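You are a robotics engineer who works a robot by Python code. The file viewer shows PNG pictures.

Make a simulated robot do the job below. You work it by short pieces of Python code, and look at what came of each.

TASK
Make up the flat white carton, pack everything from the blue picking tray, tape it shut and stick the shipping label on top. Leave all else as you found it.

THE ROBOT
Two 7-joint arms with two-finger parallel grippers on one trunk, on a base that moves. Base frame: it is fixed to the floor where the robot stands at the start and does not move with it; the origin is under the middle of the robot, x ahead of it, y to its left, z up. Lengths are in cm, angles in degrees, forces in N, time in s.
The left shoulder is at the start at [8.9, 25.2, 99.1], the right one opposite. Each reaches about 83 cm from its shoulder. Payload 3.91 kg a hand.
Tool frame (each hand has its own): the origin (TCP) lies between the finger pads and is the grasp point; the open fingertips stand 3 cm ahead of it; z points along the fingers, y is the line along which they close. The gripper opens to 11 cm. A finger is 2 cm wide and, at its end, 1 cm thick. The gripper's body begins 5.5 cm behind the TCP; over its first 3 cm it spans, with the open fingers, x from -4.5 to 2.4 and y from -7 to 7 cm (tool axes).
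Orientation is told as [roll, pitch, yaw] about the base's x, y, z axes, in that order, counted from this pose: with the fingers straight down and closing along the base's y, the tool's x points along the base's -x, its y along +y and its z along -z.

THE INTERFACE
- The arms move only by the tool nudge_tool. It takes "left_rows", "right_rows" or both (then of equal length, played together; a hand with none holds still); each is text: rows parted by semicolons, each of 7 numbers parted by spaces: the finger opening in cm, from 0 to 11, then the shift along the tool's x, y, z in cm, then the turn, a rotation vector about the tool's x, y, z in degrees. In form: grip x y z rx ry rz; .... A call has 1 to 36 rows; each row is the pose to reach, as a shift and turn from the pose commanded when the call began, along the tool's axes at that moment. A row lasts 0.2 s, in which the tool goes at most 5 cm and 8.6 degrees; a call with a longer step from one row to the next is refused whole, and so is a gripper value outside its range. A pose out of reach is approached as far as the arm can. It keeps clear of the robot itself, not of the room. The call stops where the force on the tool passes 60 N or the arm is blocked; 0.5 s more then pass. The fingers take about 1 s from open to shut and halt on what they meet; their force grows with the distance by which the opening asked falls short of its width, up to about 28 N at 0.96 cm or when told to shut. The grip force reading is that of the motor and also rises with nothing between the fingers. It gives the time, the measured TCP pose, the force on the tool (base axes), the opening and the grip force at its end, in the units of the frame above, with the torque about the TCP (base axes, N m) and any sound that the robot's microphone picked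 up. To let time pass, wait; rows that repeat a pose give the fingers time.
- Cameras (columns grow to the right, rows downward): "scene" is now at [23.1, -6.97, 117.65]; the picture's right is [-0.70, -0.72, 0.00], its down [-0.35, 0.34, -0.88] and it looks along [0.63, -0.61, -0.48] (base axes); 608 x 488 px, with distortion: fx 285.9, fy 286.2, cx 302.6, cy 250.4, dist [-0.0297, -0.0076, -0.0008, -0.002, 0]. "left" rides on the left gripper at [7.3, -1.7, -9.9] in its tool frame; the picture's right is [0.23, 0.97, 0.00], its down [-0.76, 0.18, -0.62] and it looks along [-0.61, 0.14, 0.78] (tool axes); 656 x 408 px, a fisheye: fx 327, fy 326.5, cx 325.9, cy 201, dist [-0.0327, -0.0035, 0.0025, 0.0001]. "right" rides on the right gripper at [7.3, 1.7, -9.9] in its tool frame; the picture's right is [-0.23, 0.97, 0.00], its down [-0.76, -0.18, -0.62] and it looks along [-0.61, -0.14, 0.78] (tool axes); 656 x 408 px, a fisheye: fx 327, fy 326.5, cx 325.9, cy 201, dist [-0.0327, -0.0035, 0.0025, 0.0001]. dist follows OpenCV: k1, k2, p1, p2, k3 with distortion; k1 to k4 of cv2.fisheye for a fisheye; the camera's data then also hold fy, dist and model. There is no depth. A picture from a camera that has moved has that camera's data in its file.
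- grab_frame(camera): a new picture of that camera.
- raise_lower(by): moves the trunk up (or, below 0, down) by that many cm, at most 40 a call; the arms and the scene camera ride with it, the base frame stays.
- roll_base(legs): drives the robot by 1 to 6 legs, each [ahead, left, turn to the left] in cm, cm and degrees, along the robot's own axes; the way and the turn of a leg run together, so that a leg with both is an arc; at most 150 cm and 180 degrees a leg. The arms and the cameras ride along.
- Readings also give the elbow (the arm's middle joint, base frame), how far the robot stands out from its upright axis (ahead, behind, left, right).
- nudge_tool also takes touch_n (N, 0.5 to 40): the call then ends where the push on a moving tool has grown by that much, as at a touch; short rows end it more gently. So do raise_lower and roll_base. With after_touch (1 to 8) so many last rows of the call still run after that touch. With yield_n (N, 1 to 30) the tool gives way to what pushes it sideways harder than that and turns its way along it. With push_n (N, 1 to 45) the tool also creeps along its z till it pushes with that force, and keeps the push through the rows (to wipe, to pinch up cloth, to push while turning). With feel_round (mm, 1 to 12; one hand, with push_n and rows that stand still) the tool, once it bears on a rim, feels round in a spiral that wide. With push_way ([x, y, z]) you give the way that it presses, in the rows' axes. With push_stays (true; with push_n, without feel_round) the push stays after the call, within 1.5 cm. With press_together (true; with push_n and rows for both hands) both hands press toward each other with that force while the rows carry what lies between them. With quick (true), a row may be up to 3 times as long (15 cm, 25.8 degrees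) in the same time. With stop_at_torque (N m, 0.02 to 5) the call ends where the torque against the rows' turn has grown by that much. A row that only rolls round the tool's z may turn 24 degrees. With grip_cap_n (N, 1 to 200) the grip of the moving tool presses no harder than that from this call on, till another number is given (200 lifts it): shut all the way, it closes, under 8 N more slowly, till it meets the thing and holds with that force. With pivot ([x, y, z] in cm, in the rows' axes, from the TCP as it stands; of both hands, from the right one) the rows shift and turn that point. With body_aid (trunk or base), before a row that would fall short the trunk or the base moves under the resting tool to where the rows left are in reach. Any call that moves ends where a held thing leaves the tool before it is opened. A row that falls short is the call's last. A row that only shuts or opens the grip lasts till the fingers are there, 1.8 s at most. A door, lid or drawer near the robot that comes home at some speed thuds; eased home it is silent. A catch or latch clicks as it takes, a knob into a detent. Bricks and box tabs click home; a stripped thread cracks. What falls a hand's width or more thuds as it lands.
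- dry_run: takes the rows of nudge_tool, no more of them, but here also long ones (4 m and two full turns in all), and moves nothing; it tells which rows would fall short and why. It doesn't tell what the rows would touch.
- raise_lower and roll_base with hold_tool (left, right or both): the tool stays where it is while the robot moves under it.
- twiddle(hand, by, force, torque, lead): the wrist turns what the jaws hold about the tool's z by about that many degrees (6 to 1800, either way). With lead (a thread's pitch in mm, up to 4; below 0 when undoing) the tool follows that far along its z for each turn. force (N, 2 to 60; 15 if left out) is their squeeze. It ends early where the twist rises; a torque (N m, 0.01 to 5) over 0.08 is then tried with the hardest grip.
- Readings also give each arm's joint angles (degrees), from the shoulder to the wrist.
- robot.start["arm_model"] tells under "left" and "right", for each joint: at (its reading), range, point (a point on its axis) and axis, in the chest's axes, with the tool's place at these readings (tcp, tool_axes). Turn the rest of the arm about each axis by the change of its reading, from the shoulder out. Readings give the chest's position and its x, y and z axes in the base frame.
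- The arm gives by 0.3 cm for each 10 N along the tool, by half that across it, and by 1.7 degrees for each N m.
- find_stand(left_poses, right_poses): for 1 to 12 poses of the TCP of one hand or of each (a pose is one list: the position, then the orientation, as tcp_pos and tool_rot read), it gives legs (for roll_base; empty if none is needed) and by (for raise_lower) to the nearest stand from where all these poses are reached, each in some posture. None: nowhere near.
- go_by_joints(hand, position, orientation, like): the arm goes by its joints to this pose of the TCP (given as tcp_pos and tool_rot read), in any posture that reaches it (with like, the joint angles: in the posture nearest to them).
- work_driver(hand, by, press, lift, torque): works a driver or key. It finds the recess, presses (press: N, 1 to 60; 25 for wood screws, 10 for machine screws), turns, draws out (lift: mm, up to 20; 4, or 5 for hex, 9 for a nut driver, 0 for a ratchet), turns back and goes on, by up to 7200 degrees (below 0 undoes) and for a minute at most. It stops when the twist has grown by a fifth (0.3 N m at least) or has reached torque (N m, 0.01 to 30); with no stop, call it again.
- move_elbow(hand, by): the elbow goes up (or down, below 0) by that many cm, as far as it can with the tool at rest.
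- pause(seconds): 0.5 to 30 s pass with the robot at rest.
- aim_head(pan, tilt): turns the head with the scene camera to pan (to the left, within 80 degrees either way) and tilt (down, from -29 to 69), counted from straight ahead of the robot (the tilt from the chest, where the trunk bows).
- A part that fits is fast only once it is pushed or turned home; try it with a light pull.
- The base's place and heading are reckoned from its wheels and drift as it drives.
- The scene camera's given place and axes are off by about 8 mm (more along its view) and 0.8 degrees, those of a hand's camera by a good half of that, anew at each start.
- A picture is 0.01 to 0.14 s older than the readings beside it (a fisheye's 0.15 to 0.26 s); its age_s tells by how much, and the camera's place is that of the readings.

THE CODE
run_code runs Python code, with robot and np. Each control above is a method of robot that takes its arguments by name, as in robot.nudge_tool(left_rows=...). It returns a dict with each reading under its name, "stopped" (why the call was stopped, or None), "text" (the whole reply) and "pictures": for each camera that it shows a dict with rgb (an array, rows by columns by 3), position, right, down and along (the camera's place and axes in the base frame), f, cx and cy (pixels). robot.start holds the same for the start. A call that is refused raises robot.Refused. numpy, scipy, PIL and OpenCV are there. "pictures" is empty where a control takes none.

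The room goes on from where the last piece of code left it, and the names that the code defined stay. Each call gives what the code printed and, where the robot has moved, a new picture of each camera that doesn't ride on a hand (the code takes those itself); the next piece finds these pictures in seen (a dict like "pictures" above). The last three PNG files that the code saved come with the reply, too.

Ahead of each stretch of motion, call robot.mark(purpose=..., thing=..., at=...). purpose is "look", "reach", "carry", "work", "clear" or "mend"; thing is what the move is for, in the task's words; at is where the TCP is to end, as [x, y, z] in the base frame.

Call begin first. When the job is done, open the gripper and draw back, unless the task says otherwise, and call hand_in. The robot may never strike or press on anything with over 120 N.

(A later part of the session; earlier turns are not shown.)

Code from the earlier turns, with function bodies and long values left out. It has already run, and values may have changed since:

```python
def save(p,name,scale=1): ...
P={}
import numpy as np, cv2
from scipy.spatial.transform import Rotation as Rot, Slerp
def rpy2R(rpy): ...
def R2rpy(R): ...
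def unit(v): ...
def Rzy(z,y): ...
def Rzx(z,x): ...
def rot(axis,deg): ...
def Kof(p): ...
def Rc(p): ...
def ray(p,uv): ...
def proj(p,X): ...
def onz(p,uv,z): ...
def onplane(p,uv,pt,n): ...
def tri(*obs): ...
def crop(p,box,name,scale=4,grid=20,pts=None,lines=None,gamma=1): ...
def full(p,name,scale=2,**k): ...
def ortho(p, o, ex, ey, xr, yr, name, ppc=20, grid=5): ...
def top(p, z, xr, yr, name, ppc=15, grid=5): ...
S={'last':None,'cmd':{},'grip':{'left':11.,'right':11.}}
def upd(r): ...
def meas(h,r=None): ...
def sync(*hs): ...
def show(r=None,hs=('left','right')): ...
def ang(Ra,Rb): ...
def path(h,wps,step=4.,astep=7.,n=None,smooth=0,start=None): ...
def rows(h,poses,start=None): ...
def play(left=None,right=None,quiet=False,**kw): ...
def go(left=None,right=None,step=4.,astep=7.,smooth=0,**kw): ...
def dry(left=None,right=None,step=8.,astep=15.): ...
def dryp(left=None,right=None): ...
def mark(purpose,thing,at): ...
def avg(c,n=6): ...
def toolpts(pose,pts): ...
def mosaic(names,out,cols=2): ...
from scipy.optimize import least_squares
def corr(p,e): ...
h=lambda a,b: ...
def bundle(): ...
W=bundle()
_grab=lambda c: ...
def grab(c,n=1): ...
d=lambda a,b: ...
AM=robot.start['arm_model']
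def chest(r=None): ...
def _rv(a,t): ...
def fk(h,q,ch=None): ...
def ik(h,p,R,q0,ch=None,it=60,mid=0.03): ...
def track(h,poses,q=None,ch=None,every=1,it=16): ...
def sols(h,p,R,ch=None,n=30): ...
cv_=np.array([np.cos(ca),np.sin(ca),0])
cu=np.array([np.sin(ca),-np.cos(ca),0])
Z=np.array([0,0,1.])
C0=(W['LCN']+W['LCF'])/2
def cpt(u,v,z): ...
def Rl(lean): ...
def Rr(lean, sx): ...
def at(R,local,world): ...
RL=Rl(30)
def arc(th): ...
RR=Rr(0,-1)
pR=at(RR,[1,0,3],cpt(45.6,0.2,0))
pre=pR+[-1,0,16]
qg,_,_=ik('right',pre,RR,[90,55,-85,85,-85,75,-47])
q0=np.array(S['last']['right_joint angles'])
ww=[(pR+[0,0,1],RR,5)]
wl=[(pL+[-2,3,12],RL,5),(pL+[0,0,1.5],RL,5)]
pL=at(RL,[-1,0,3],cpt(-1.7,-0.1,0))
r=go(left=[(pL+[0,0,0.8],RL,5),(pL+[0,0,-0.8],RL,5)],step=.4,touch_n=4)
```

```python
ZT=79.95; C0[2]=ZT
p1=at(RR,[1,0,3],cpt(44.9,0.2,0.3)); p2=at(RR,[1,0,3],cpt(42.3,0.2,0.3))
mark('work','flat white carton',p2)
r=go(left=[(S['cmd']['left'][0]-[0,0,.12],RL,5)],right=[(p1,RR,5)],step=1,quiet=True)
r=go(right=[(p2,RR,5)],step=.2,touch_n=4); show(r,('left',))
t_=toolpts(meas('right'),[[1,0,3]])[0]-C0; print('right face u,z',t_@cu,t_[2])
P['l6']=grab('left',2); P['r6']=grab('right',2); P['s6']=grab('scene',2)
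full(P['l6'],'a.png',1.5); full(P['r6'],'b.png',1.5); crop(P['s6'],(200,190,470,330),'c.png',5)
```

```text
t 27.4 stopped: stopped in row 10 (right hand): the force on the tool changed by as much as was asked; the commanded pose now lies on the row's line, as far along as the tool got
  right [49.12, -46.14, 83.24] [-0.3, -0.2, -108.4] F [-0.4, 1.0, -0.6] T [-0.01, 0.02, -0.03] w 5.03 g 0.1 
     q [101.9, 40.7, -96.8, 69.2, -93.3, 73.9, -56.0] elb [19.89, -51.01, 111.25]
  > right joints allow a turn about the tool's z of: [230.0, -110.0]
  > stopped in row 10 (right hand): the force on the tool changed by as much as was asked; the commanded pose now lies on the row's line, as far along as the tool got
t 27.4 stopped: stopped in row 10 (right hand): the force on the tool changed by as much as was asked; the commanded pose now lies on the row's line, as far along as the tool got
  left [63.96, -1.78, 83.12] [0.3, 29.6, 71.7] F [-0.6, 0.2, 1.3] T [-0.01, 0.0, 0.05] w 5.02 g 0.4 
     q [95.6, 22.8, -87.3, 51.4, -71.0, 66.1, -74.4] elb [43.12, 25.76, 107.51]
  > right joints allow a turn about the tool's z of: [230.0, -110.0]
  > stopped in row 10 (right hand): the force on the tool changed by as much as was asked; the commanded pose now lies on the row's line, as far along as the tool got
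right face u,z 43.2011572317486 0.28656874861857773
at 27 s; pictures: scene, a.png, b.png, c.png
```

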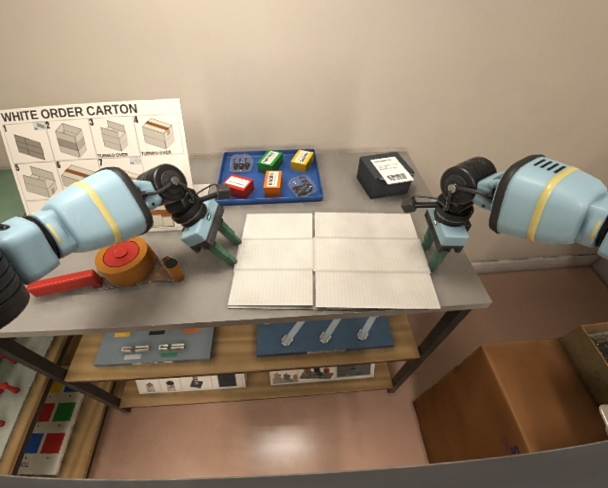

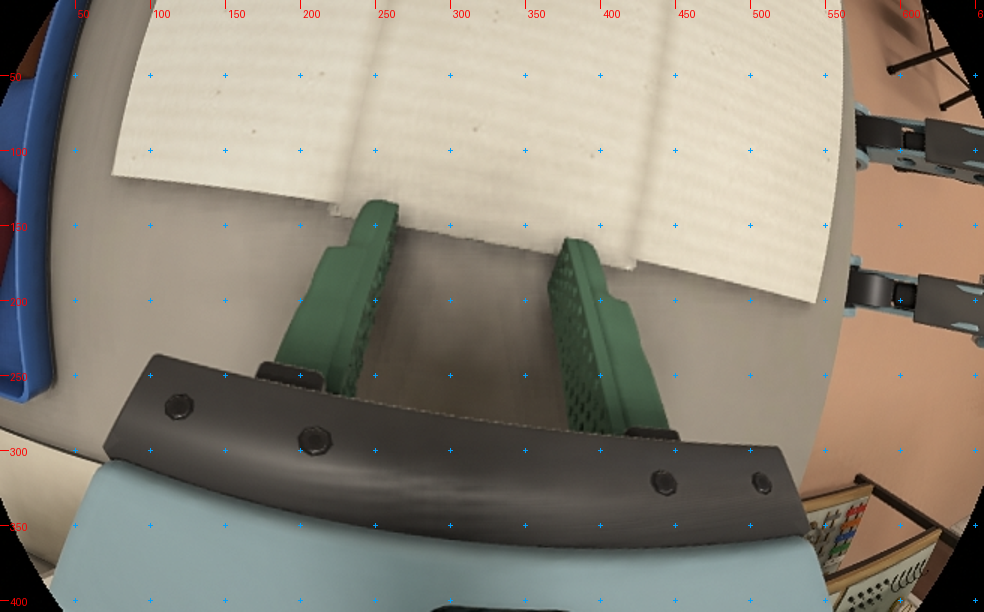

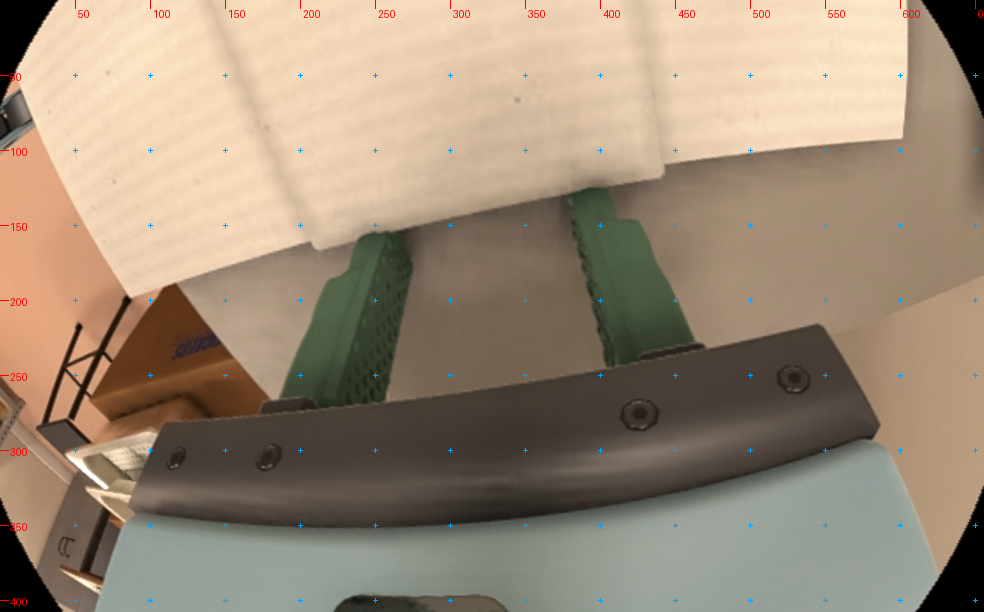

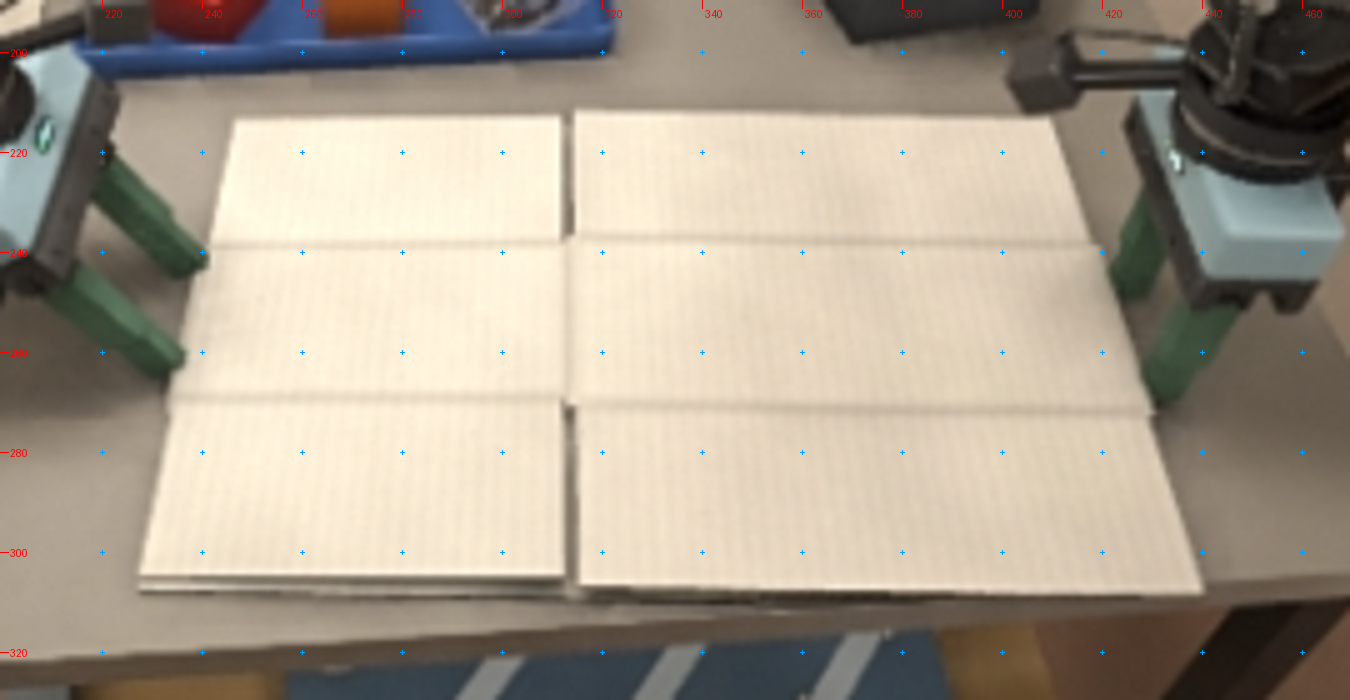

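```python
uL=43.2-44.35
def sq_pose(th,bias,lift,lean):
    u,z=arc(th); d=np.array([u,z]); n=np.linalg.norm(d); a=np.arctan2(z,u)+lift/n; d=(n-bias)*np.array([np.cos(a),np.sin(a)])
    R=Rr(lean,-1); return (at(R,[1,0,2.2],cpt(uL+d[0],0.2,d[1]+0.15)),R,5)
print(sq_pose(3,0,0,0)[0],meas('right')[0])
ps=[sq_pose(3,.25,0,0),sq_pose(3,.45,.2,0)]+[sq_pose(th,.5,.6,th*.12) for th in (5,8,11,14,18,22,26,30)]
mark('work','flat white carton',ps[-1][0])
r=play(right=ps,touch_n=25); show(r,('left',))
P['s7']=grab('scene',2); P['r7']=grab('right'); full(P['r7'],'b.png',1.5); crop(P['s7'],(200,170,470,330),'c.png',5)
```

```text
[ 49.22 -46.21  83.24] [ 49.12 -46.14  83.24]
!! off right [-0.02 -0.78  0.09] 1.1103304398537335
t 31.9 stopped: None
  right [50.2, -44.01, 91.92] [-0.4, -4.6, -108.3] F [-5.9, -13.9, 2.9] T [-0.37, 0.16, 0.37] w 5.07 g 0.5 
     q [110.3, 39.5, -95.7, 74.7, -93.7, 85.2, -50.0] elb [21.39, -50.95, 115.33]
  > right joints allow a turn about the tool's z of: [220.0, -120.0]
t 31.9 stopped: None
  left [64.22, -1.22, 83.41] [0.0, 28.9, 72.0] F [3.8, 10.9, 6.8] T [0.2, -0.13, 0.05] w 5.02 g 0.1 
     q [96.0, 23.2, -87.5, 51.5, -71.3, 66.3, -74.1] elb [43.19, 25.86, 107.5]
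  > right joints allow a turn about the tool's z of: [220.0, -120.0]
at 32 s; pictures: scene, b.png, c.png
```

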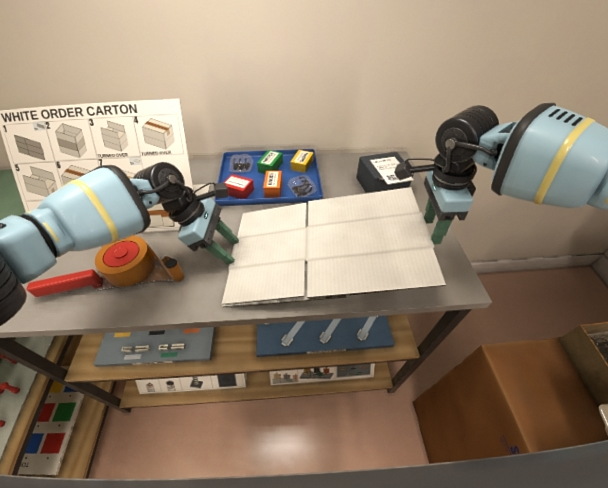

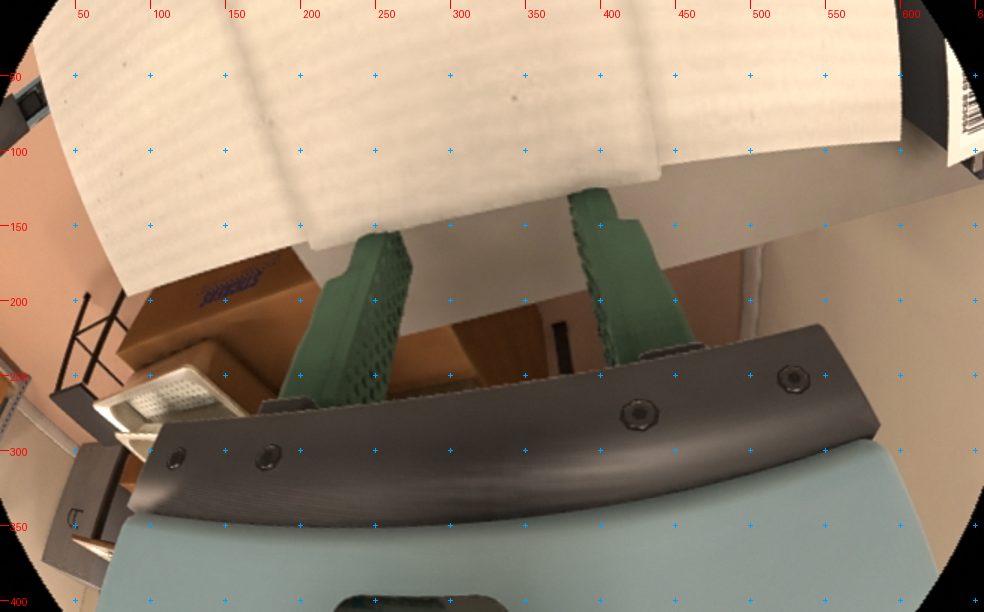

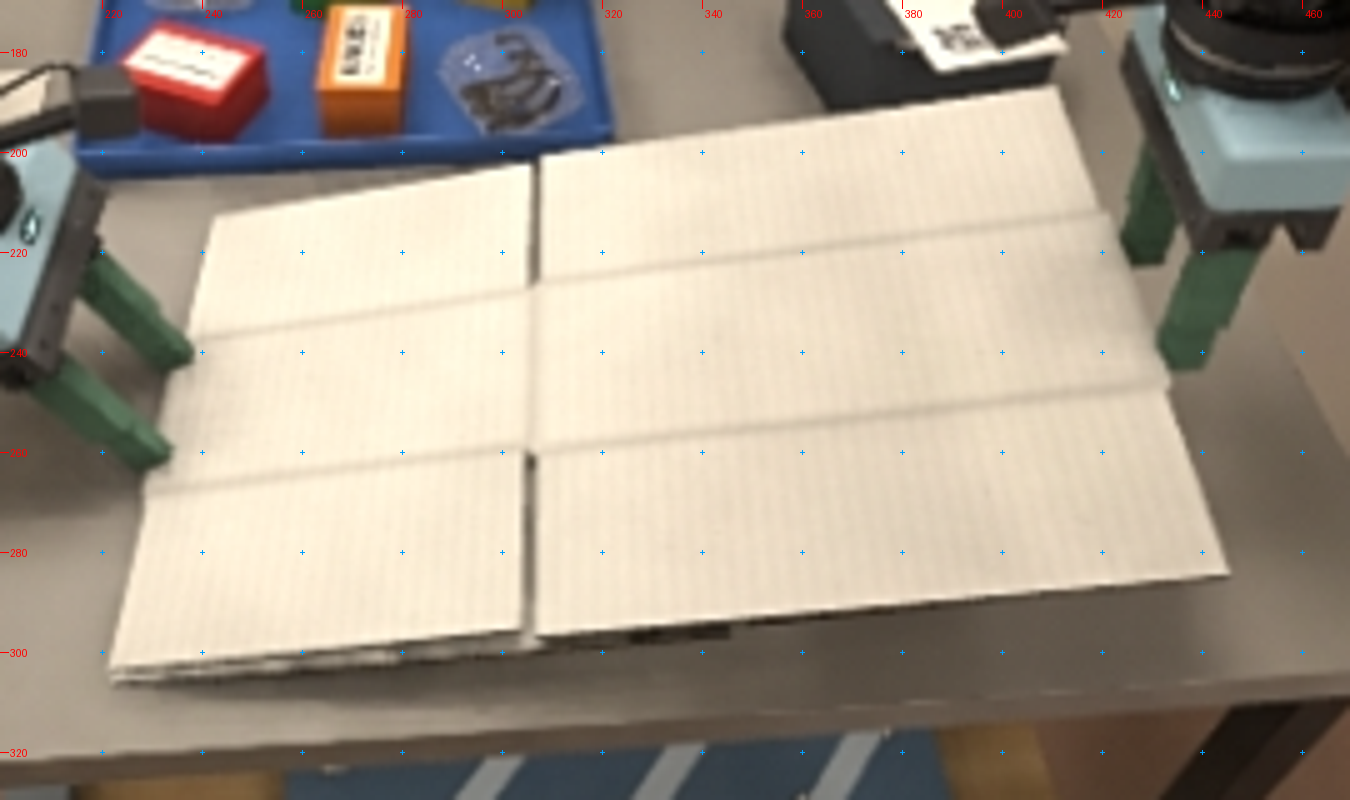

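```python
P['l7']=grab('left',2); full(P['l7'],'a.png',2)
cc=lambda o,s:(lambda a,b:(o[0]+a/s-.5,o[1]+b/s-.5))
f=cc((200,170),5)
def uvz(X): d=np.array(X)-C0; return np.array([d@cu,d@cv_,d[2]])
for n,px,v in (('NL',f(108,668),-13.85),('SNR',f(520,629),-13.85),('LNL',f(536,636),-14.1),('NR',f(1230,574),-14.0),('LCN',f(143,493),-4.82),('slot',f(524,449),-4.82),('RCN',f(1171,387),-4.85),('FL',f(215,216),13.85),('FR',f(1058,87),14.1),('SFR',f(532,162),13.85)):
    print(n,uvz(onplane(P['s7'],px,cpt(0,v,0),cv_)))
print('left tip corners',[uvz(x) for x in toolpts(meas('left'),[[-1,0,3],[1,0,3]])])
print('right contact',[uvz(x) for x in toolpts(meas('right'),[[1,0,2.2]])])
```

```text
NL [ -1.41 -13.85   1.19]
SNR [ 15.4  -13.85   5.12]
LNL [ 16.02 -14.1    5.06]
NR [ 40.79 -14.    10.26]
LCN [-1.79 -4.82  1.06]
slot [15.31 -4.82  4.95]
RCN [41.2  -4.85  9.99]
FL [-1.7  13.85  0.91]
FR [40.66 14.1  10.4 ]
SFR [15.22 13.85  5.12]
left tip corners [array([-2.63,  0.08,  0.35]), array([-0.87,  0.09,  1.32])]
right contact [array([41.01,  0.41,  9.7 ])]
at 32 s; pictures: a.png
```

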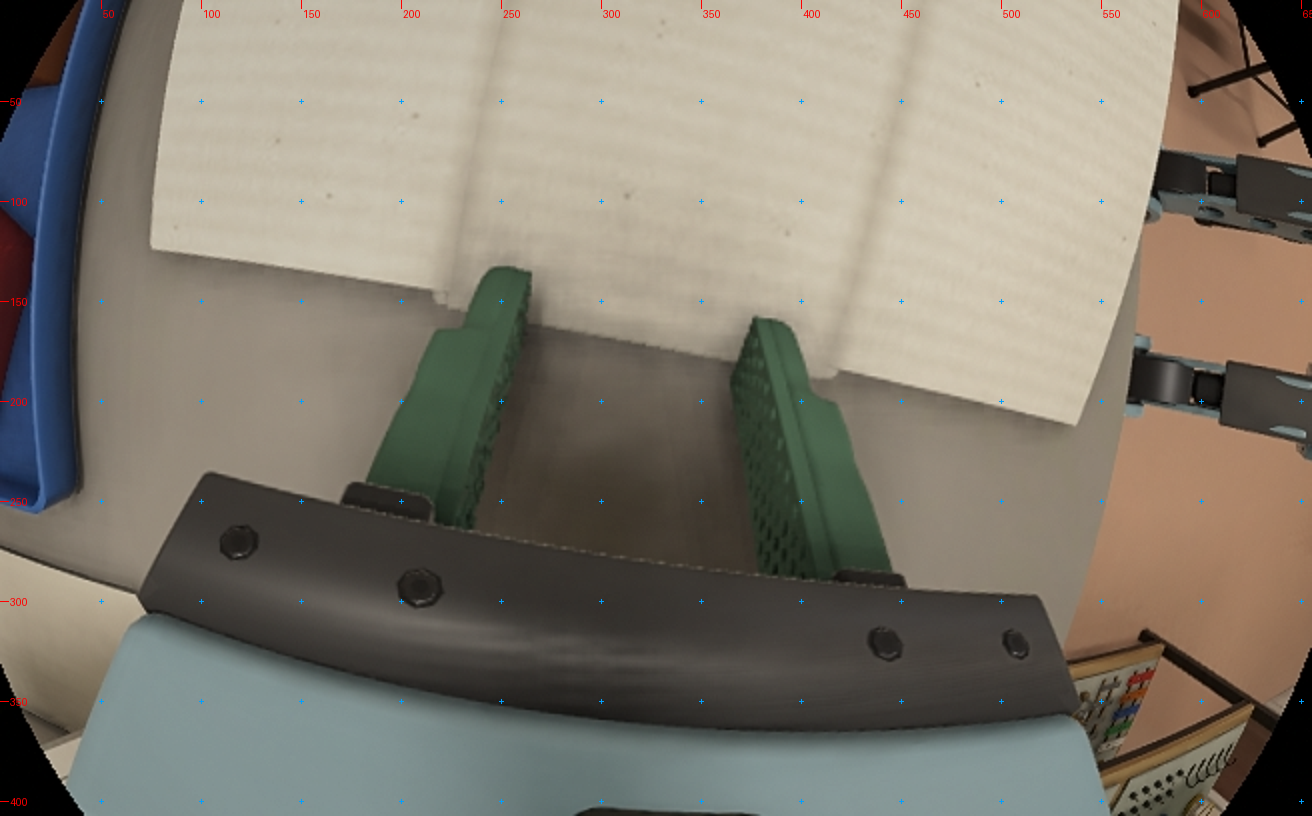

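```python
P['s7']=grab('scene',8)
crop(P['s6'],(220,290,450,320),'t1.png',6.5,grid=10); crop(P['s7'],(220,280,450,310),'t2.png',6.5,grid=10)
crop(P['s6'],(290,295,360,315),'t3.png',20,grid=10); crop(P['s7'],(285,287,355,307),'t4.png',20,grid=10)
mosaic(['t1.png','t2.png','t3.png','t4.png'],'a.png',1)
def edgefit(p,a,b,n=30,w=3):
    g=cv2.GaussianBlur(p['rgb'].astype(np.float32).mean(2),(0,0),.6); a=np.array(a,float); b=np.array(b,float); t=unit(b-a); nn=np.array([-t[1],t[0]]); out=[]
    for s in np.linspace(.08,.92,n):
        ks=np.arange(-w,w+.01,.1); q=a+(b-a)*s+ks[:,None]*nn
        v=cv2.remap(g,q[:,0].astype(np.float32)[None],q[:,1].astype(np.float32)[None],cv2.INTER_CUBIC)[0]
        d=np.abs(np.gradient(cv2.GaussianBlur(v[None],(0,0),3)[0])); d=np.maximum(d-.6*d.max(),0); out.append(q[0]+nn*((d*np.arange(len(ks))).sum()/d.sum())*.1)
    return np.array(out)
for k,f,segs in (('s6',cc((200,190),5),[((235,119),(562,117)),((574,110),(1053,119)),((138,575),(564,575)),((579,583),(1202,593))]),('s7',cc((200,170),5),[((215,216),(532,162)),((541,156),(1058,87)),((108,668),(520,629)),((536,636),(1230,574))])):
    an=[]
    for (a,b),v in zip(segs,(13.85,14.1,-13.85,-14.1)):
        e=edgefit(P[k],f(*a),f(*b),w=2); X=np.array([uvz(onplane(P[k],q,cpt(0,v,0),cv_)) for q in e]); an.append(np.degrees(np.arctan(np.polyfit(X[:,0],X[:,2],1)[0])))
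    print(k,np.round(an,2),'theta',an[0]-an[1],an[2]-an[3])
```

```text
s6 [2.7  0.59 2.88 1.1 ] theta 2.1105021315733974 1.7780892723620978
s7 [13.89 11.78 13.43 12.31] theta 2.108429356441592 1.120474432180691
at 32 s; pictures: a.png
```

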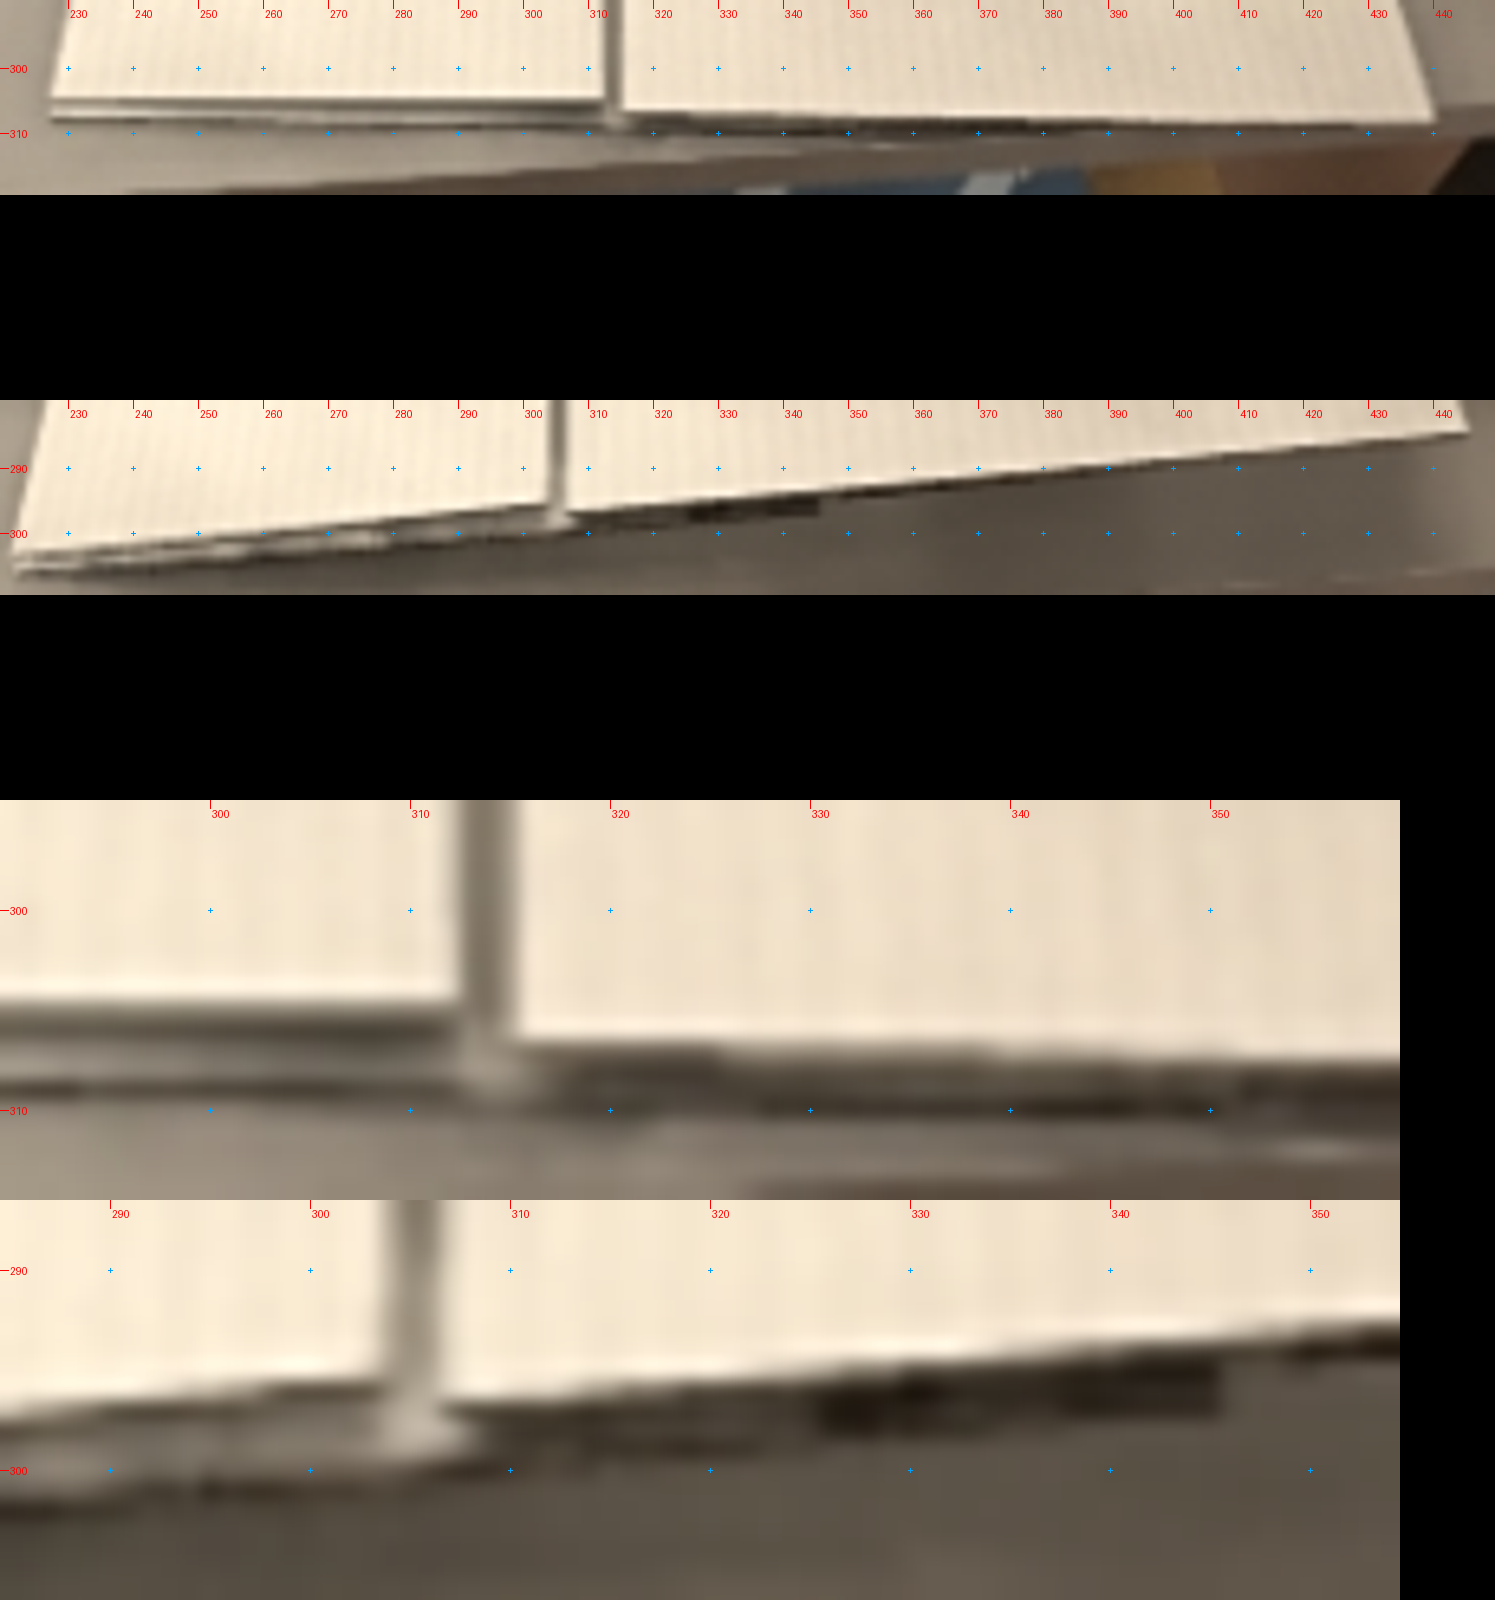

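```python
pl0,Rl0=S['cmd']['left']
PL=[];PR=[]
n=12
for i in range(1,n+1):
    t=i/n; s=.5-.5*np.cos(np.pi*t); a=np.radians(12.7+(1.55-12.7)*s); rad=42.47+min(1,t*3)*.6
    dv=-6.0*s; R=Rr(3.6*(1-s),-1)
    PR.append((at(R,[1,0,2.2],cpt(uL+rad*np.cos(a),0.2+dv,rad*np.sin(a)+0.15)),R,5)); PL.append((pl0+dv*cv_,Rl0,5))
print(S['cmd']['right'][0],PR[0][0],PR[-1][0])
mark('carry','flat white carton',PR[-1][0])
r=play(left=PL,right=PR)
P['s8']=grab('scene',3); crop(P['s8'],(200,190,470,360),'c.png',5)
```

```text
[ 50.22 -43.23  91.83] [ 50.05 -43.42  91.59] [ 43.95 -43.04  83.47]
!! off left [0.5  0.32 0.5 ] 0.8062245405755566
t 34.7 stopped: None
  left [58.57, 0.35, 83.47] [0.0, 29.3, 71.8] F [3.7, 4.7, 5.7] T [0.04, -0.12, 0.02] w 4.99 g 0.1 
     q [95.0, 34.2, -89.4, 74.4, -75.7, 60.4, -62.5] elb [42.53, 32.0, 107.84]
  right [43.88, -43.3, 83.48] [-0.2, -0.4, -108.8] F [-2.3, -5.6, -1.1] T [-0.12, 0.04, 0.18] w 5.06 g 0.1 
     q [101.2, 48.5, -96.9, 87.5, -97.8, 74.2, -44.5] elb [16.61, -54.16, 111.56]
  > left joints allow a turn about the tool's z of: [110.0, -260.0]
  > right joints allow a turn about the tool's z of: [220.0, -120.0]
at 35 s; pictures: scene, c.png
```

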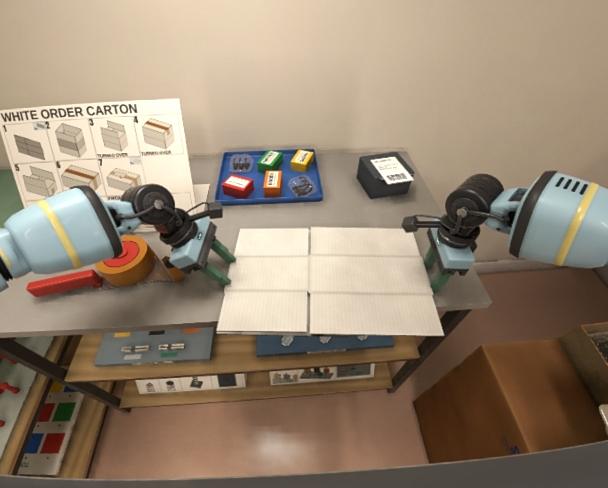

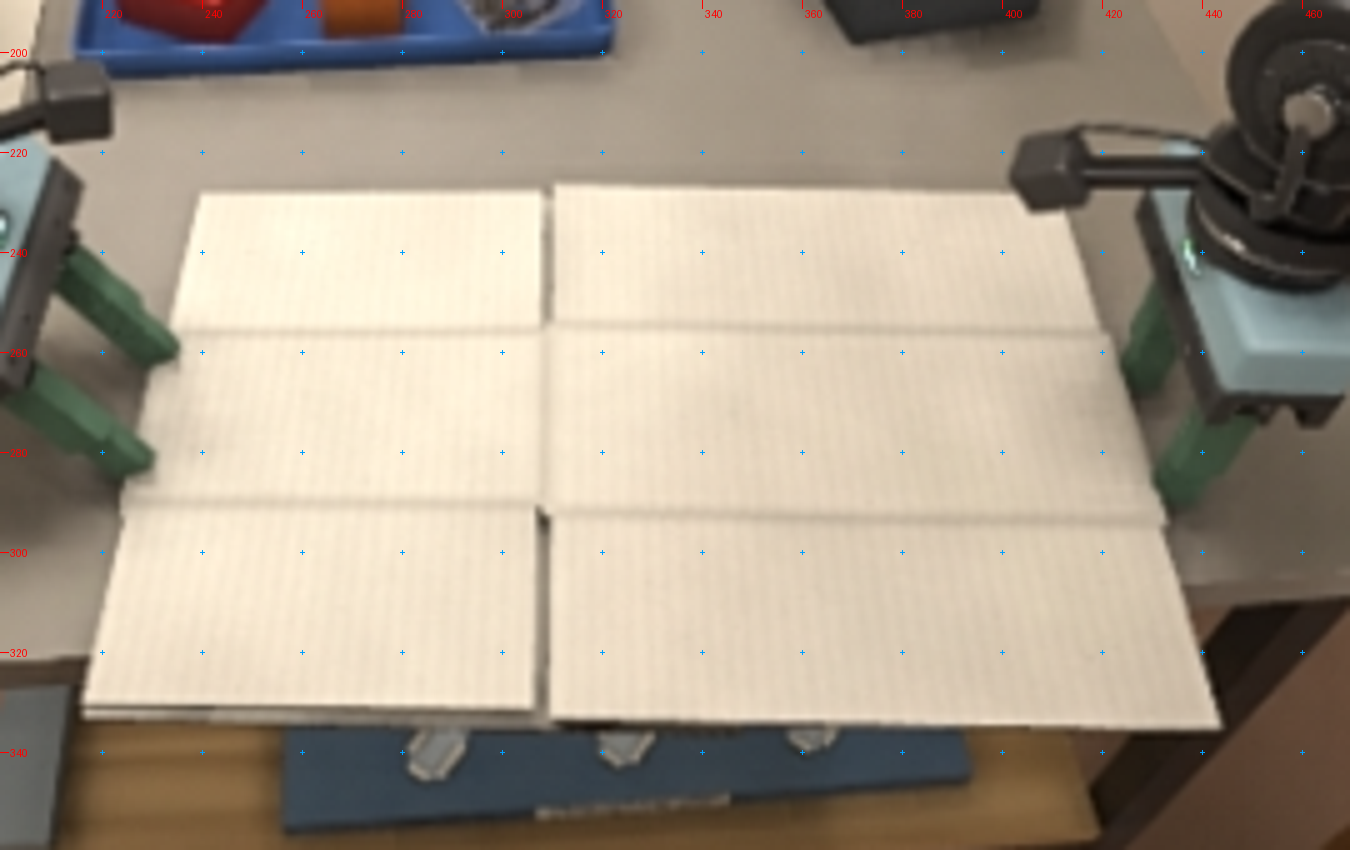

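```python
f=cc((200,190),5)
for n,px,z in (('NL',f(85,704),.6),('SNR',f(533,707),1.3),('LNL',f(553,719),1.3),('NR',f(1221,728),1.5),('slot',f(536,505),1.3),('FL',f(200,194),.6),('SFR',f(542,192),1.3),('RCN',f(1168,526),1.5),('LCN',f(121,505),.6)):
    print(n,uvz(onz(P['s8'],px,ZT+z)))
def Rh(psi,pitch=0,cam=1):  # level hand pointing away from robot, yawed psi to the right; cam=+1 camera to the right
    z=np.cos(np.radians(psi))*cv_+np.sin(np.radians(psi))*cu; R=Rzx(z,cam*cu); return rot(cu,-pitch)@R
R=Rh(20); print(R, Rh(20,45)[:,2])
p=cpt(26.5,-18,.6)
print('pinch',p); sols('left',p,R)
wl=[(S['cmd']['left'][0]+[0,0,4],RL,5),(cpt(14,-22,10),Rh(20,35),5),(p-7.5*R[:,2],R,5),(p,R,5)]
track('left',path('left',wl,smooth=2),every=3)
dry(left=wl)
```

```text
NL [ -1.24 -19.47   0.6 ]
SNR [ 16.05 -19.32   1.3 ]
LNL [ 16.82 -19.78   1.3 ]
NR [ 42.2  -19.59   1.5 ]
slot [ 15.96 -10.27   1.3 ]
FL [-1.6   8.27  0.6 ]
SFR [15.87  8.32  1.3 ]
RCN [ 42.49 -10.64   1.5 ]
LCN [ -1.72 -10.43   0.6 ]
[[-0.62  0.    0.78]
 [-0.78  0.   -0.62]
 [ 0.   -1.    0.  ]] [ 0.52 -0.54 -0.66]
pinch [ 37.62 -23.6   80.55]
[  11.  -18.  -37.   84. -132.  -14. -158.] elb [ 5. 13. 86.] margin 5.0
[  67.    0. -109.   84.  -52.  -76. -161.] elb [32. 15. 92.] margin 11.0
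[ 26.  -4. -58.  84.  88.  34.   2.] elb [13. 17. 84.] margin 19.0
0 [57.1 -0.5 85.6] [ 96.  36. -88.  80. -77.  61. -58.] elb [ 42.  33. 108.] wr [ 60.   9. 102.] 
3 [50.5 -3.9 88.1] [  95.   41.  -90.  110. -115.   51.  -26.] elb [ 41.  36. 109.] wr [ 47.   6. 104.] 
6 [43.  -7.8 89.2] [  83.   35.  -88.  127. -159.   67.   -3.] elb [ 40.  33. 103.] wr [ 34.   3. 102.] 
7 [40.6 -9.1 89.4] [  85.   31.  -95.  130. -163.   74.    4.] elb [ 41.  31. 102.] wr [ 30.   2. 101.] ERR 2.4 7.5
8 [ 38.4 -10.5  89.1] [ 102.   20. -117.  131. -163.   81.   26.] elb [ 44.  24. 109.] wr [ 26.   1. 100.] ERR 4.8 14.7
9 [ 36.8 -12.1  88. ] [ 124.  -10. -143.  128. -163.   87.   65.] elb [ 41.   8. 121.] wr [24. -1. 97.] ERR 3.3 10.1
10 [ 35.5 -13.7  86.3] [ 124.  -22. -146.  122. -163.   94.   75.] elb [ 37.   2. 120.] wr [21. -3. 94.] ERR 0.7 6.8
11 [ 34.3 -15.4  84.5] [ 115.  -22. -146.  115. -163.  102.   71.] elb [ 37.   2. 115.] wr [20. -5. 91.] ERR 2.4 12.2
12 [ 33.3 -17.1  82.7] [ 108.  -22. -146.  107. -163.  107.   67.] elb [ 37.   2. 111.] wr [20. -7. 88.] ERR 4.4 18.8
13 [ 33.4 -19.   81.4] [ 102.  -22. -146.   99. -163.  110.   65.] elb [ 36.   2. 108.] wr [20. -9. 85.] ERR 6.3 25.6
14 [ 34.9 -21.2  80.7] [ 100.  -22. -146.   92. -163.  106.   63.] elb [ 36.   2. 108.] wr [ 22. -11.  84.] ERR 7.2 27.2
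15 [ 37.6 -23.6  80.6] [ 100.  -22. -146.   86. -163.   99.   63.] elb [ 36.   2. 108.] wr [ 24. -13.  83.] ERR 7.8 27.9
9 rows: left hand would fall short: row 5, 6, 7, 8, 9 (row 5: joint 5 at its end (1 is at the shoulder); short by 3.5 cm and 9.0 degrees; the last pose is in reach with the trunk moved by -5.0 cm; with body_aid the robot looks for a place from which the rows are in reach)
at 35 s; pictures: scene
```

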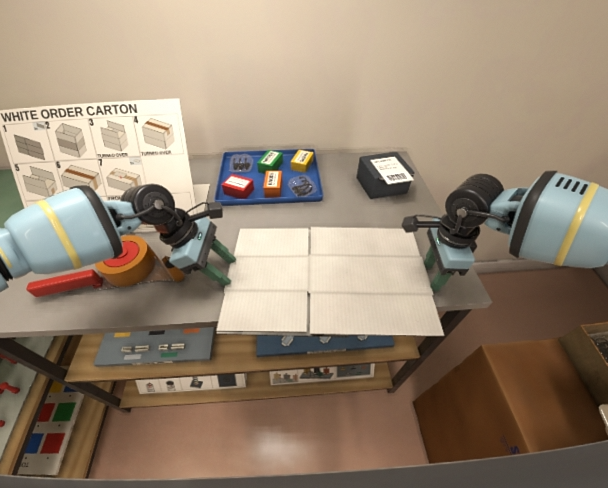

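```python
def chest_at(bx,by,hd,z):
    t=(z-100.3)/17.37; x=7.32+(3.72-7.32)*t; pit=36.2+(23.6-36.2)*t
    Rz=rot(Z,hd); return np.array([bx,by,0])+Rz@np.array([x,0,z]), Rz@rot([0,1,0],pit)
print(chest_at(0,.19,-14,117.67),chest())
def tq(h,poses,q,ch,it=14):
    rg=np.array(AM[h]['range'],float); Q=[];E=[]
    for w in poses:
        q,ep,er=ik(h,np.array(w[0],float),w[1],q,ch,it=it); Q.append(q); E.append(ep+er/3)
    Q=np.array(Q); m=np.minimum(Q-rg[:,0],rg[:,1]-Q).min(0); return Q,max(E),m
fw=rot(Z,-14)@[1,0,0]; lf=rot(Z,-14)@[0,1,0]
def hingeposes(p,R,H,axis,angs,g):
    return [(H+rot(axis,a)@(p-H),rot(axis,a)@R,g) for a in angs]
HC=cpt(26,-10.6,1.0)
for back,right,z in ((6,8,110),(10,10,110),(10,10,104),(8,14,108),(12,14,104)):
  b=-back*fw-right*lf; ch=chest_at(b[0],b[1]+.19,-14,z)
  for psi in (20,35):
    R=Rh(psi); p=cpt(27,-18,.7)
    wl=[(S['cmd']['left'][0]+[0,0,4],RL,5),(cpt(14,-22,10),Rh(psi,35),5),(p-7.5*R[:,2],R,5),(p,R,5)]
    ps=path('left',wl,smooth=2)+hingeposes(p,R,HC,cu,np.arange(-7,-46,-7),0)
    q=ik('left',*S['cmd']['left'],S['last']['left_joint angles'],ch)[0]
    Q,e,m=tq('left',ps,q,ch); print(back,right,z,psi,'L',round(e,1),m.round(0),Q[-7].round(0),Q[-1].round(0))
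  ww=[]
  for th in range(0,121,15):
    R=Rr(-40+th*.5,-1); u,z_=arc(th); ww.append((at(R,[1,0,2],cpt(u-1.7,-7,z_)),R,5))
  Q,e,m=tq('right',ww,S['last']['right_joint angles'],ch,it=25); print('   R',round(e,1),m.round(0),Q[:,3].round(0))
```

```text
(array([  3.61,  -0.71, 117.67]), array([[ 0.89,  0.24,  0.39],
       [-0.22,  0.97, -0.1 ],
       [-0.4 ,  0.  ,  0.92]])) (array([  3.55,  -0.92, 117.79]), array([[ 0.89,  0.24,  0.39],
       [-0.22,  0.97, -0.1 ],
       [-0.4 ,  0.  ,  0.92]]))
6 8 110 20 L 22.0 [30.  1.  1.  4.  1.  6. 93.] [ 127.  -22. -146.  106. -163.   98.   73.] [ 129.    8. -120.  113. -152.   59.   32.]
6 8 110 35 L 4.3 [63.  7. 66.  8.  1. 39. 41.] [  24.   -7.  -30.  106. -146.   19. -131.] [  53.    3.  -41.  114. -162.   71.  -59.]
   R 6.1 [ 36.   1.  45.  12.  76.   7. 103.] [80. 85. 87. 86. 82. 75. 65. 49. 14.]
10 10 110 20 L 40.3 [31.  1.  1.  7.  1. 18. 94.] [ 129.  -22. -146.  103. -163.   93.   76.] [ 127.   13. -119.  108. -152.   52.   26.]
10 10 110 35 L 1.5 [61. 13. 65. 14.  1. 35. 46.] [  31.   -2.  -29.  101. -144.   18. -126.] [  56.    4.  -37.  108. -156.   69.  -63.]
   R 11.0 [ 38.   1.  46.   2.  75.   8. 101.] [68. 73. 75. 74. 68. 59. 43. 22.  4.]
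10 10 104 20 L 23.0 [18.  1.  1.  3.  1. 11. 92.] [ 145.  -22. -146.  113. -163.   93.   77.] [ 135.   16. -111.  114. -143.   57.   18.]
10 10 104 35 L 2.6 [51. 11. 65.  8.  1. 32. 52.] [  34.   -7.  -26.  112. -154.   30. -120.] [  70.    8.  -41.  114. -152.   76.  -53.]
   R 9.4 [ 28.   1.  46.   6.  78.   4. 108.] [76. 79. 78. 75. 69. 58. 42. 25.  8.]
8 14 108 20 L 22.9 [58.  1. 65.  1.  1. 34. 38.] [  18.  -18.  -19.  112. -156.   20. -134.] [  71.   17.  -55.  119. -163.   81.  -36.]
8 14 108 35 L 0.8 [58. 17. 65.  7.  1. 34. 49.] [  28.    2.  -27.  112. -144.   23. -123.] [  55.    8.  -33.  118. -153.   75.  -64.]
   R 14.9 [ 34.   1.  47.   1.  76.   6. 111.] [80. 83. 83. 80. 73. 62. 44. 17.  3.]
12 14 104 20 L 25.9 [50.  1. 65.  4.  1. 28. 45.] [  27.  -21.  -17.  113. -163.   27. -127.] [  86.   19.  -58.  114. -154.   80.  -32.]
12 14 104 35 L 0.7 [50. 19. 65. 10.  1. 28. 57.] [  38.    1.  -25.  112. -149.   29. -115.] [  69.   11.  -36.  113. -147.   75.  -58.]
   R 15.5 [ 30.   1.  50.   6.  80.   6. 110.] [72. 73. 72. 67. 58. 42. 25.  8. 25.]
at 35 s; pictures: none, as the robot has not moved
```

```python
def sweep(h,p,R,ch,q0,swivels=np.arange(0,121,10)):
    # solutions for elbow swivel angles (0 = hanging down, 90 = out to the side)
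    cp,cR=ch; sh=fk(h,q0,ch)[2][1]; wr=p-19*R[:,2]; a=unit(wr-sh); dn=unit(-Z-a*(-Z@a)); out=np.cross(a,dn)*(1 if h=='left' else -1); res=[]
    rg=np.array(AM[h]['range'],float); q=np.array(q0,float)
    for s in swivels:
        e=np.cos(np.radians(s))*dn+np.sin(np.radians(s))*out; nrm=np.cross(a,e)
        def f(q):
            tp,tR,pts,_=fk(h,q,ch); U,_,V=np.linalg.svd(R@tR.T); el=pts[3]-sh; el=unit(el-a*(el@a))
            return np.r_[(p-tp)/30,Rot.from_matrix(U@V).as_rotvec(),(el-e)*.5]
        s_=least_squares(f,q,x_scale=50,max_nfev=40); q=s_.x; res.append((s,q.copy(),s_.cost))
    return res
for back,right,z in ((0,0,117.7),(8,10,117.7),(8,10,108)):
  b=-back*fw-right*lf; ch=chest_at(b[0],b[1]+.19,-14,z); print('==',back,right,z)
  R=Rh(30); p=cpt(26.5,-18.2,.7)
  for nm,(pp,RR_) in (('pre',(p-6.5*R[:,2],R)),('pinch',(p,R)),('bent',hingeposes(p,R,HC,cu,[-40],0)[0][:2])):
    print(nm)
    for s,q,c in sweep('left',pp,RR_,ch,[30,0,-30,100,-140,20,-120],[10,30,50,70]):
        pts=fk('left',q,ch)[2]; print('  ',s,((q+180)%360-180).round(0),'elb',pts[3].round(0),round(c,4))
```

```text
== 0 0 117.7
pre
   10 [  26.   10.  -65.   98.  -84.  -31. -180.] elb [15. 26. 84.] 0.0
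   30 [  40.   14.  -82.   98.  -75.  -46. -175.] elb [22. 26. 85.] 0.0
   50 [  55.   14. -100.   98.  -66.  -61. -169.] elb [29. 24. 88.] 0.0
   70 [  69.    9. -116.   98.  -57.  -75. -161.] elb [34. 20. 93.] 0.0
pinch
   10 [  31.    1.  -61.   87.  -84.  -26. -178.] elb [16. 20. 84.] 0.0
   30 [  43.    6.  -77.   87.  -74.  -40. -174.] elb [23. 21. 86.] 0.0
   50 [  56.    7.  -94.   87.  -65.  -54. -167.] elb [29. 20. 89.] 0.0
   70 [  69.    5. -110.   87.  -55.  -66. -159.] elb [34. 18. 93.] 0.0
bent
   10 [ 38.  -4. -53. 104. 176.  61. -52.] elb [20. 16. 85.] 0.0
   30 [ 51.   3. -66. 104. 178.  62. -33.] elb [27. 19. 88.] 0.0
   50 [  66.    8.  -80.  104. -178.   62.  -15.] elb [34. 19. 92.] 0.0
   70 [  81.    8.  -96.  104. -176.   61.    4.] elb [39. 18. 99.] 0.0
== 8 10 117.7
pre
   10 [  19.   11.  -39.  100.  -88.   -5. -176.] elb [ 2. 20. 84.] 0.0
   30 [  30.   22.  -56.  100.  -82.  -21. -170.] elb [ 9. 24. 85.] 0.0
   50 [  45.   28.  -75.  100.  -75.  -37. -163.] elb [16. 25. 89.] 0.0
   70 [  62.   29.  -97.  100.  -68.  -52. -156.] elb [23. 24. 93.] 0.0
pinch
   10 [  28.    5.  -40.   89.  -88.   -5. -175.] elb [ 6. 15. 84.] 0.0
   30 [  38.   14.  -57.   89.  -81.  -20. -168.] elb [12. 19. 86.] 0.0
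   50 [  51.   20.  -75.   89.  -73.  -34. -161.] elb [19. 20. 89.] 0.0
   70 [  66.   21.  -95.   89.  -66.  -47. -153.] elb [24. 19. 93.] 0.0
bent
   10 [  39.    0.  -34.  104. -167.   60.  -71.] elb [12. 11. 85.] 0.0
   30 [  49.   12.  -49.  104. -165.   56.  -53.] elb [18. 16. 88.] 0.0
   50 [  62.   20.  -65.  104. -165.   51.  -33.] elb [24. 19. 92.] 0.0
   70 [  78.   24.  -84.  104. -167.   47.  -12.] elb [29. 20. 99.] 0.0
== 8 10 108
pre
   10 [ 26.  13. -40. 120. 160.  20. -64.] elb [ 4. 21. 74.] 0.0
   30 [ 39.  25. -55. 120. 136.  30. -28.] elb [12. 25. 76.] 0.0
   50 [ 56.  32. -75. 120. 128.  43.  -8.] elb [20. 26. 80.] 0.0
   70 [ 76.  33. -96. 120. 128.  58.   7.] elb [27. 25. 86.] 0.0
pinch
   10 [ 35.   7. -41. 109. 162.  20. -66.] elb [ 8. 16. 74.] 0.0
   30 [ 47.  17. -56. 109. 140.  28. -29.] elb [15. 20. 76.] 0.0
   50 [ 62.  24. -73. 109. 133.  40.  -8.] elb [22. 21. 80.] 0.0
   70 [ 79.  26. -93. 109. 132.  53.   8.] elb [29. 21. 86.] 0.0
bent
   10 [  51.   -2.  -34.  116. -167.   78.  -67.] elb [16.  9. 77.] 0.0
   30 [  62.   10.  -46.  116. -162.   73.  -49.] elb [23. 14. 80.] 0.0
   50 [  76.   20.  -61.  116. -158.   67.  -32.] elb [28. 18. 85.] 0.0
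   70 [  92.   25.  -79.  116. -156.   60.  -14.] elb [33. 19. 93.] 0.0
at 35 s; pictures: none, as the robot has not moved
```

```python
def plist(p,R): return [round(float(x),2) for x in list(p)+list(R2rpy(R))]
for psi in (20,30):
    R=Rh(psi,0,-1); p=cpt(27,-18.4,.7)
    ps=[(p-6.0*R[:,2],R),(p,R),hingeposes(p,R,HC,cu,[-35],0)[0][:2],(p-6*R[:,2]-7*cu,R)]
    r=robot.find_stand(left_poses=[plist(*w) for w in ps]); print(psi,r['text'])
    for w in ps:
        for s,q,c in sweep('left',w[0],w[1],chest(),[55,14,-100,98,-66,-61,11],[40]): print('  ',s,q.round(0),fk('left',q)[2][3].round(0),fk('left',q)[2][5].round(0),round(c,4))
```

```text
20 legs: []
by: 0.0
   40 [ 50.   7. -97.  93. -67. -70.   7.] [26. 21. 87.] [18. -8. 81.] 0.0
   40 [ 51.   2. -89.  84. -67. -61.   9.] [26. 18. 87.] [ 22. -12.  81.] 0.0
   40 [ 58.   2. -78. 102. -12. -72. -18.] [30. 17. 90.] [ 26. -14.  95.] 0.0
   40 [ 46.  19. -92. 103. -71. -65.   8.] [25. 28. 87.] [20. -2. 81.] 0.0
30 legs: []
by: 0.0
   40 [ 48.  14. -91.  97. -71. -54.   8.] [26. 25. 87.] [21. -5. 81.] 0.0
   40 [ 50.   7. -86.  87. -70. -48.  10.] [26. 20. 87.] [ 25. -10.  81.] 0.0
   40 [ 57.   7. -75. 104.  -8. -60. -22.] [30. 19. 89.] [ 29. -11.  95.] 0.0
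   40 [ 42.  25. -83. 105. -76. -46.  10.] [24. 32. 87.] [23.  1. 81.] 0.0
at 35 s; pictures: scene
```

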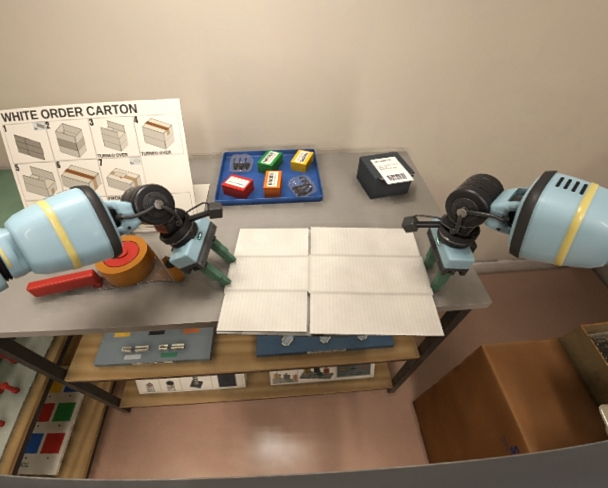

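```python
RH=Rh(28,0,-1); pP=cpt(27.3,-18.2,0.9); pPre=pP-7.0*RH[:,2]
print(uvz(pP+3*RH[:,2]),uvz(pPre+3*RH[:,2]))
qg=ik('left',pPre,RH,[48,14,-91,97,-71,-54,8],mid=0)[0]; print(qg)
up=S['cmd']['left'][0]+np.array([0,0,7])-2*cv_
q0=ik('left',up,RL,S['last']['left_joint angles'],mid=0)[0]
HANDPTS=np.array([[x,y,z] for x in(-1,1) for y in(-4,4) for z in (3,)]+[[x,y,z] for x in(-4.5,2.4) for y in(-7,7) for z in(-5.5,-8.5)]+[[9,0,-9.9]])
def tedge(X): return (np.atleast_2d(X)-W['TR'])@(rot(Z,-13.2)@[1,0,0])
for t in np.linspace(0,1,11):
    a=fk('left',q0+(qg-q0)*t); X=toolpts(a[:2],HANDPTS); m=tedge(X)>-7
    print(uvz(a[0]).round(0),a[1][:,2].round(1),'elb',a[2][3].round(0),'low over table',(X[m,2].min()-ZT).round(1) if m.any() else None)
```

```text
[ 28.71 -15.55   0.9 ] [ 25.42 -21.73   0.9 ]
[ 46.17  13.04 -90.98  97.67 -70.89 -56.47   6.41]
[-2. -8. 10.] [-0.2 -0.5 -0.9] elb [ 42.  35. 111.] low over table 6.9
[ 3. -9.  7.] [-0.1 -0.6 -0.8] elb [ 42.  34. 108.] low over table 4.0
[  8. -10.   5.] [-0.1 -0.7 -0.7] elb [ 41.  32. 105.] low over table 1.6
[ 12. -11.   3.] [-0.1 -0.8 -0.6] elb [ 40.  31. 102.] low over table -0.2
[ 16. -13.   2.] [-0.  -0.9 -0.4] elb [ 39.  30. 100.] low over table -1.7
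[ 19. -15.   2.] [ 0.  -1.  -0.3] elb [38. 29. 97.] low over table -3.9
[ 22. -16.   1.] [ 0.1 -1.  -0.2] elb [36. 28. 94.] low over table -5.5
[ 23. -18.   1.] [ 0.3 -1.  -0.1] elb [33. 27. 92.] low over table -6.5
[ 24. -20.   1.] [ 0.4 -0.9 -0. ] elb [31. 26. 90.] low over table -3.9
[ 24. -22.   1.] [ 0.5 -0.8  0. ] elb [28. 25. 88.] low over table -2.9
[ 24. -24.   1.] [ 0.7 -0.7 -0. ] elb [25. 24. 86.] low over table -3.1
at 35 s; pictures: none, as the robot has not moved
```

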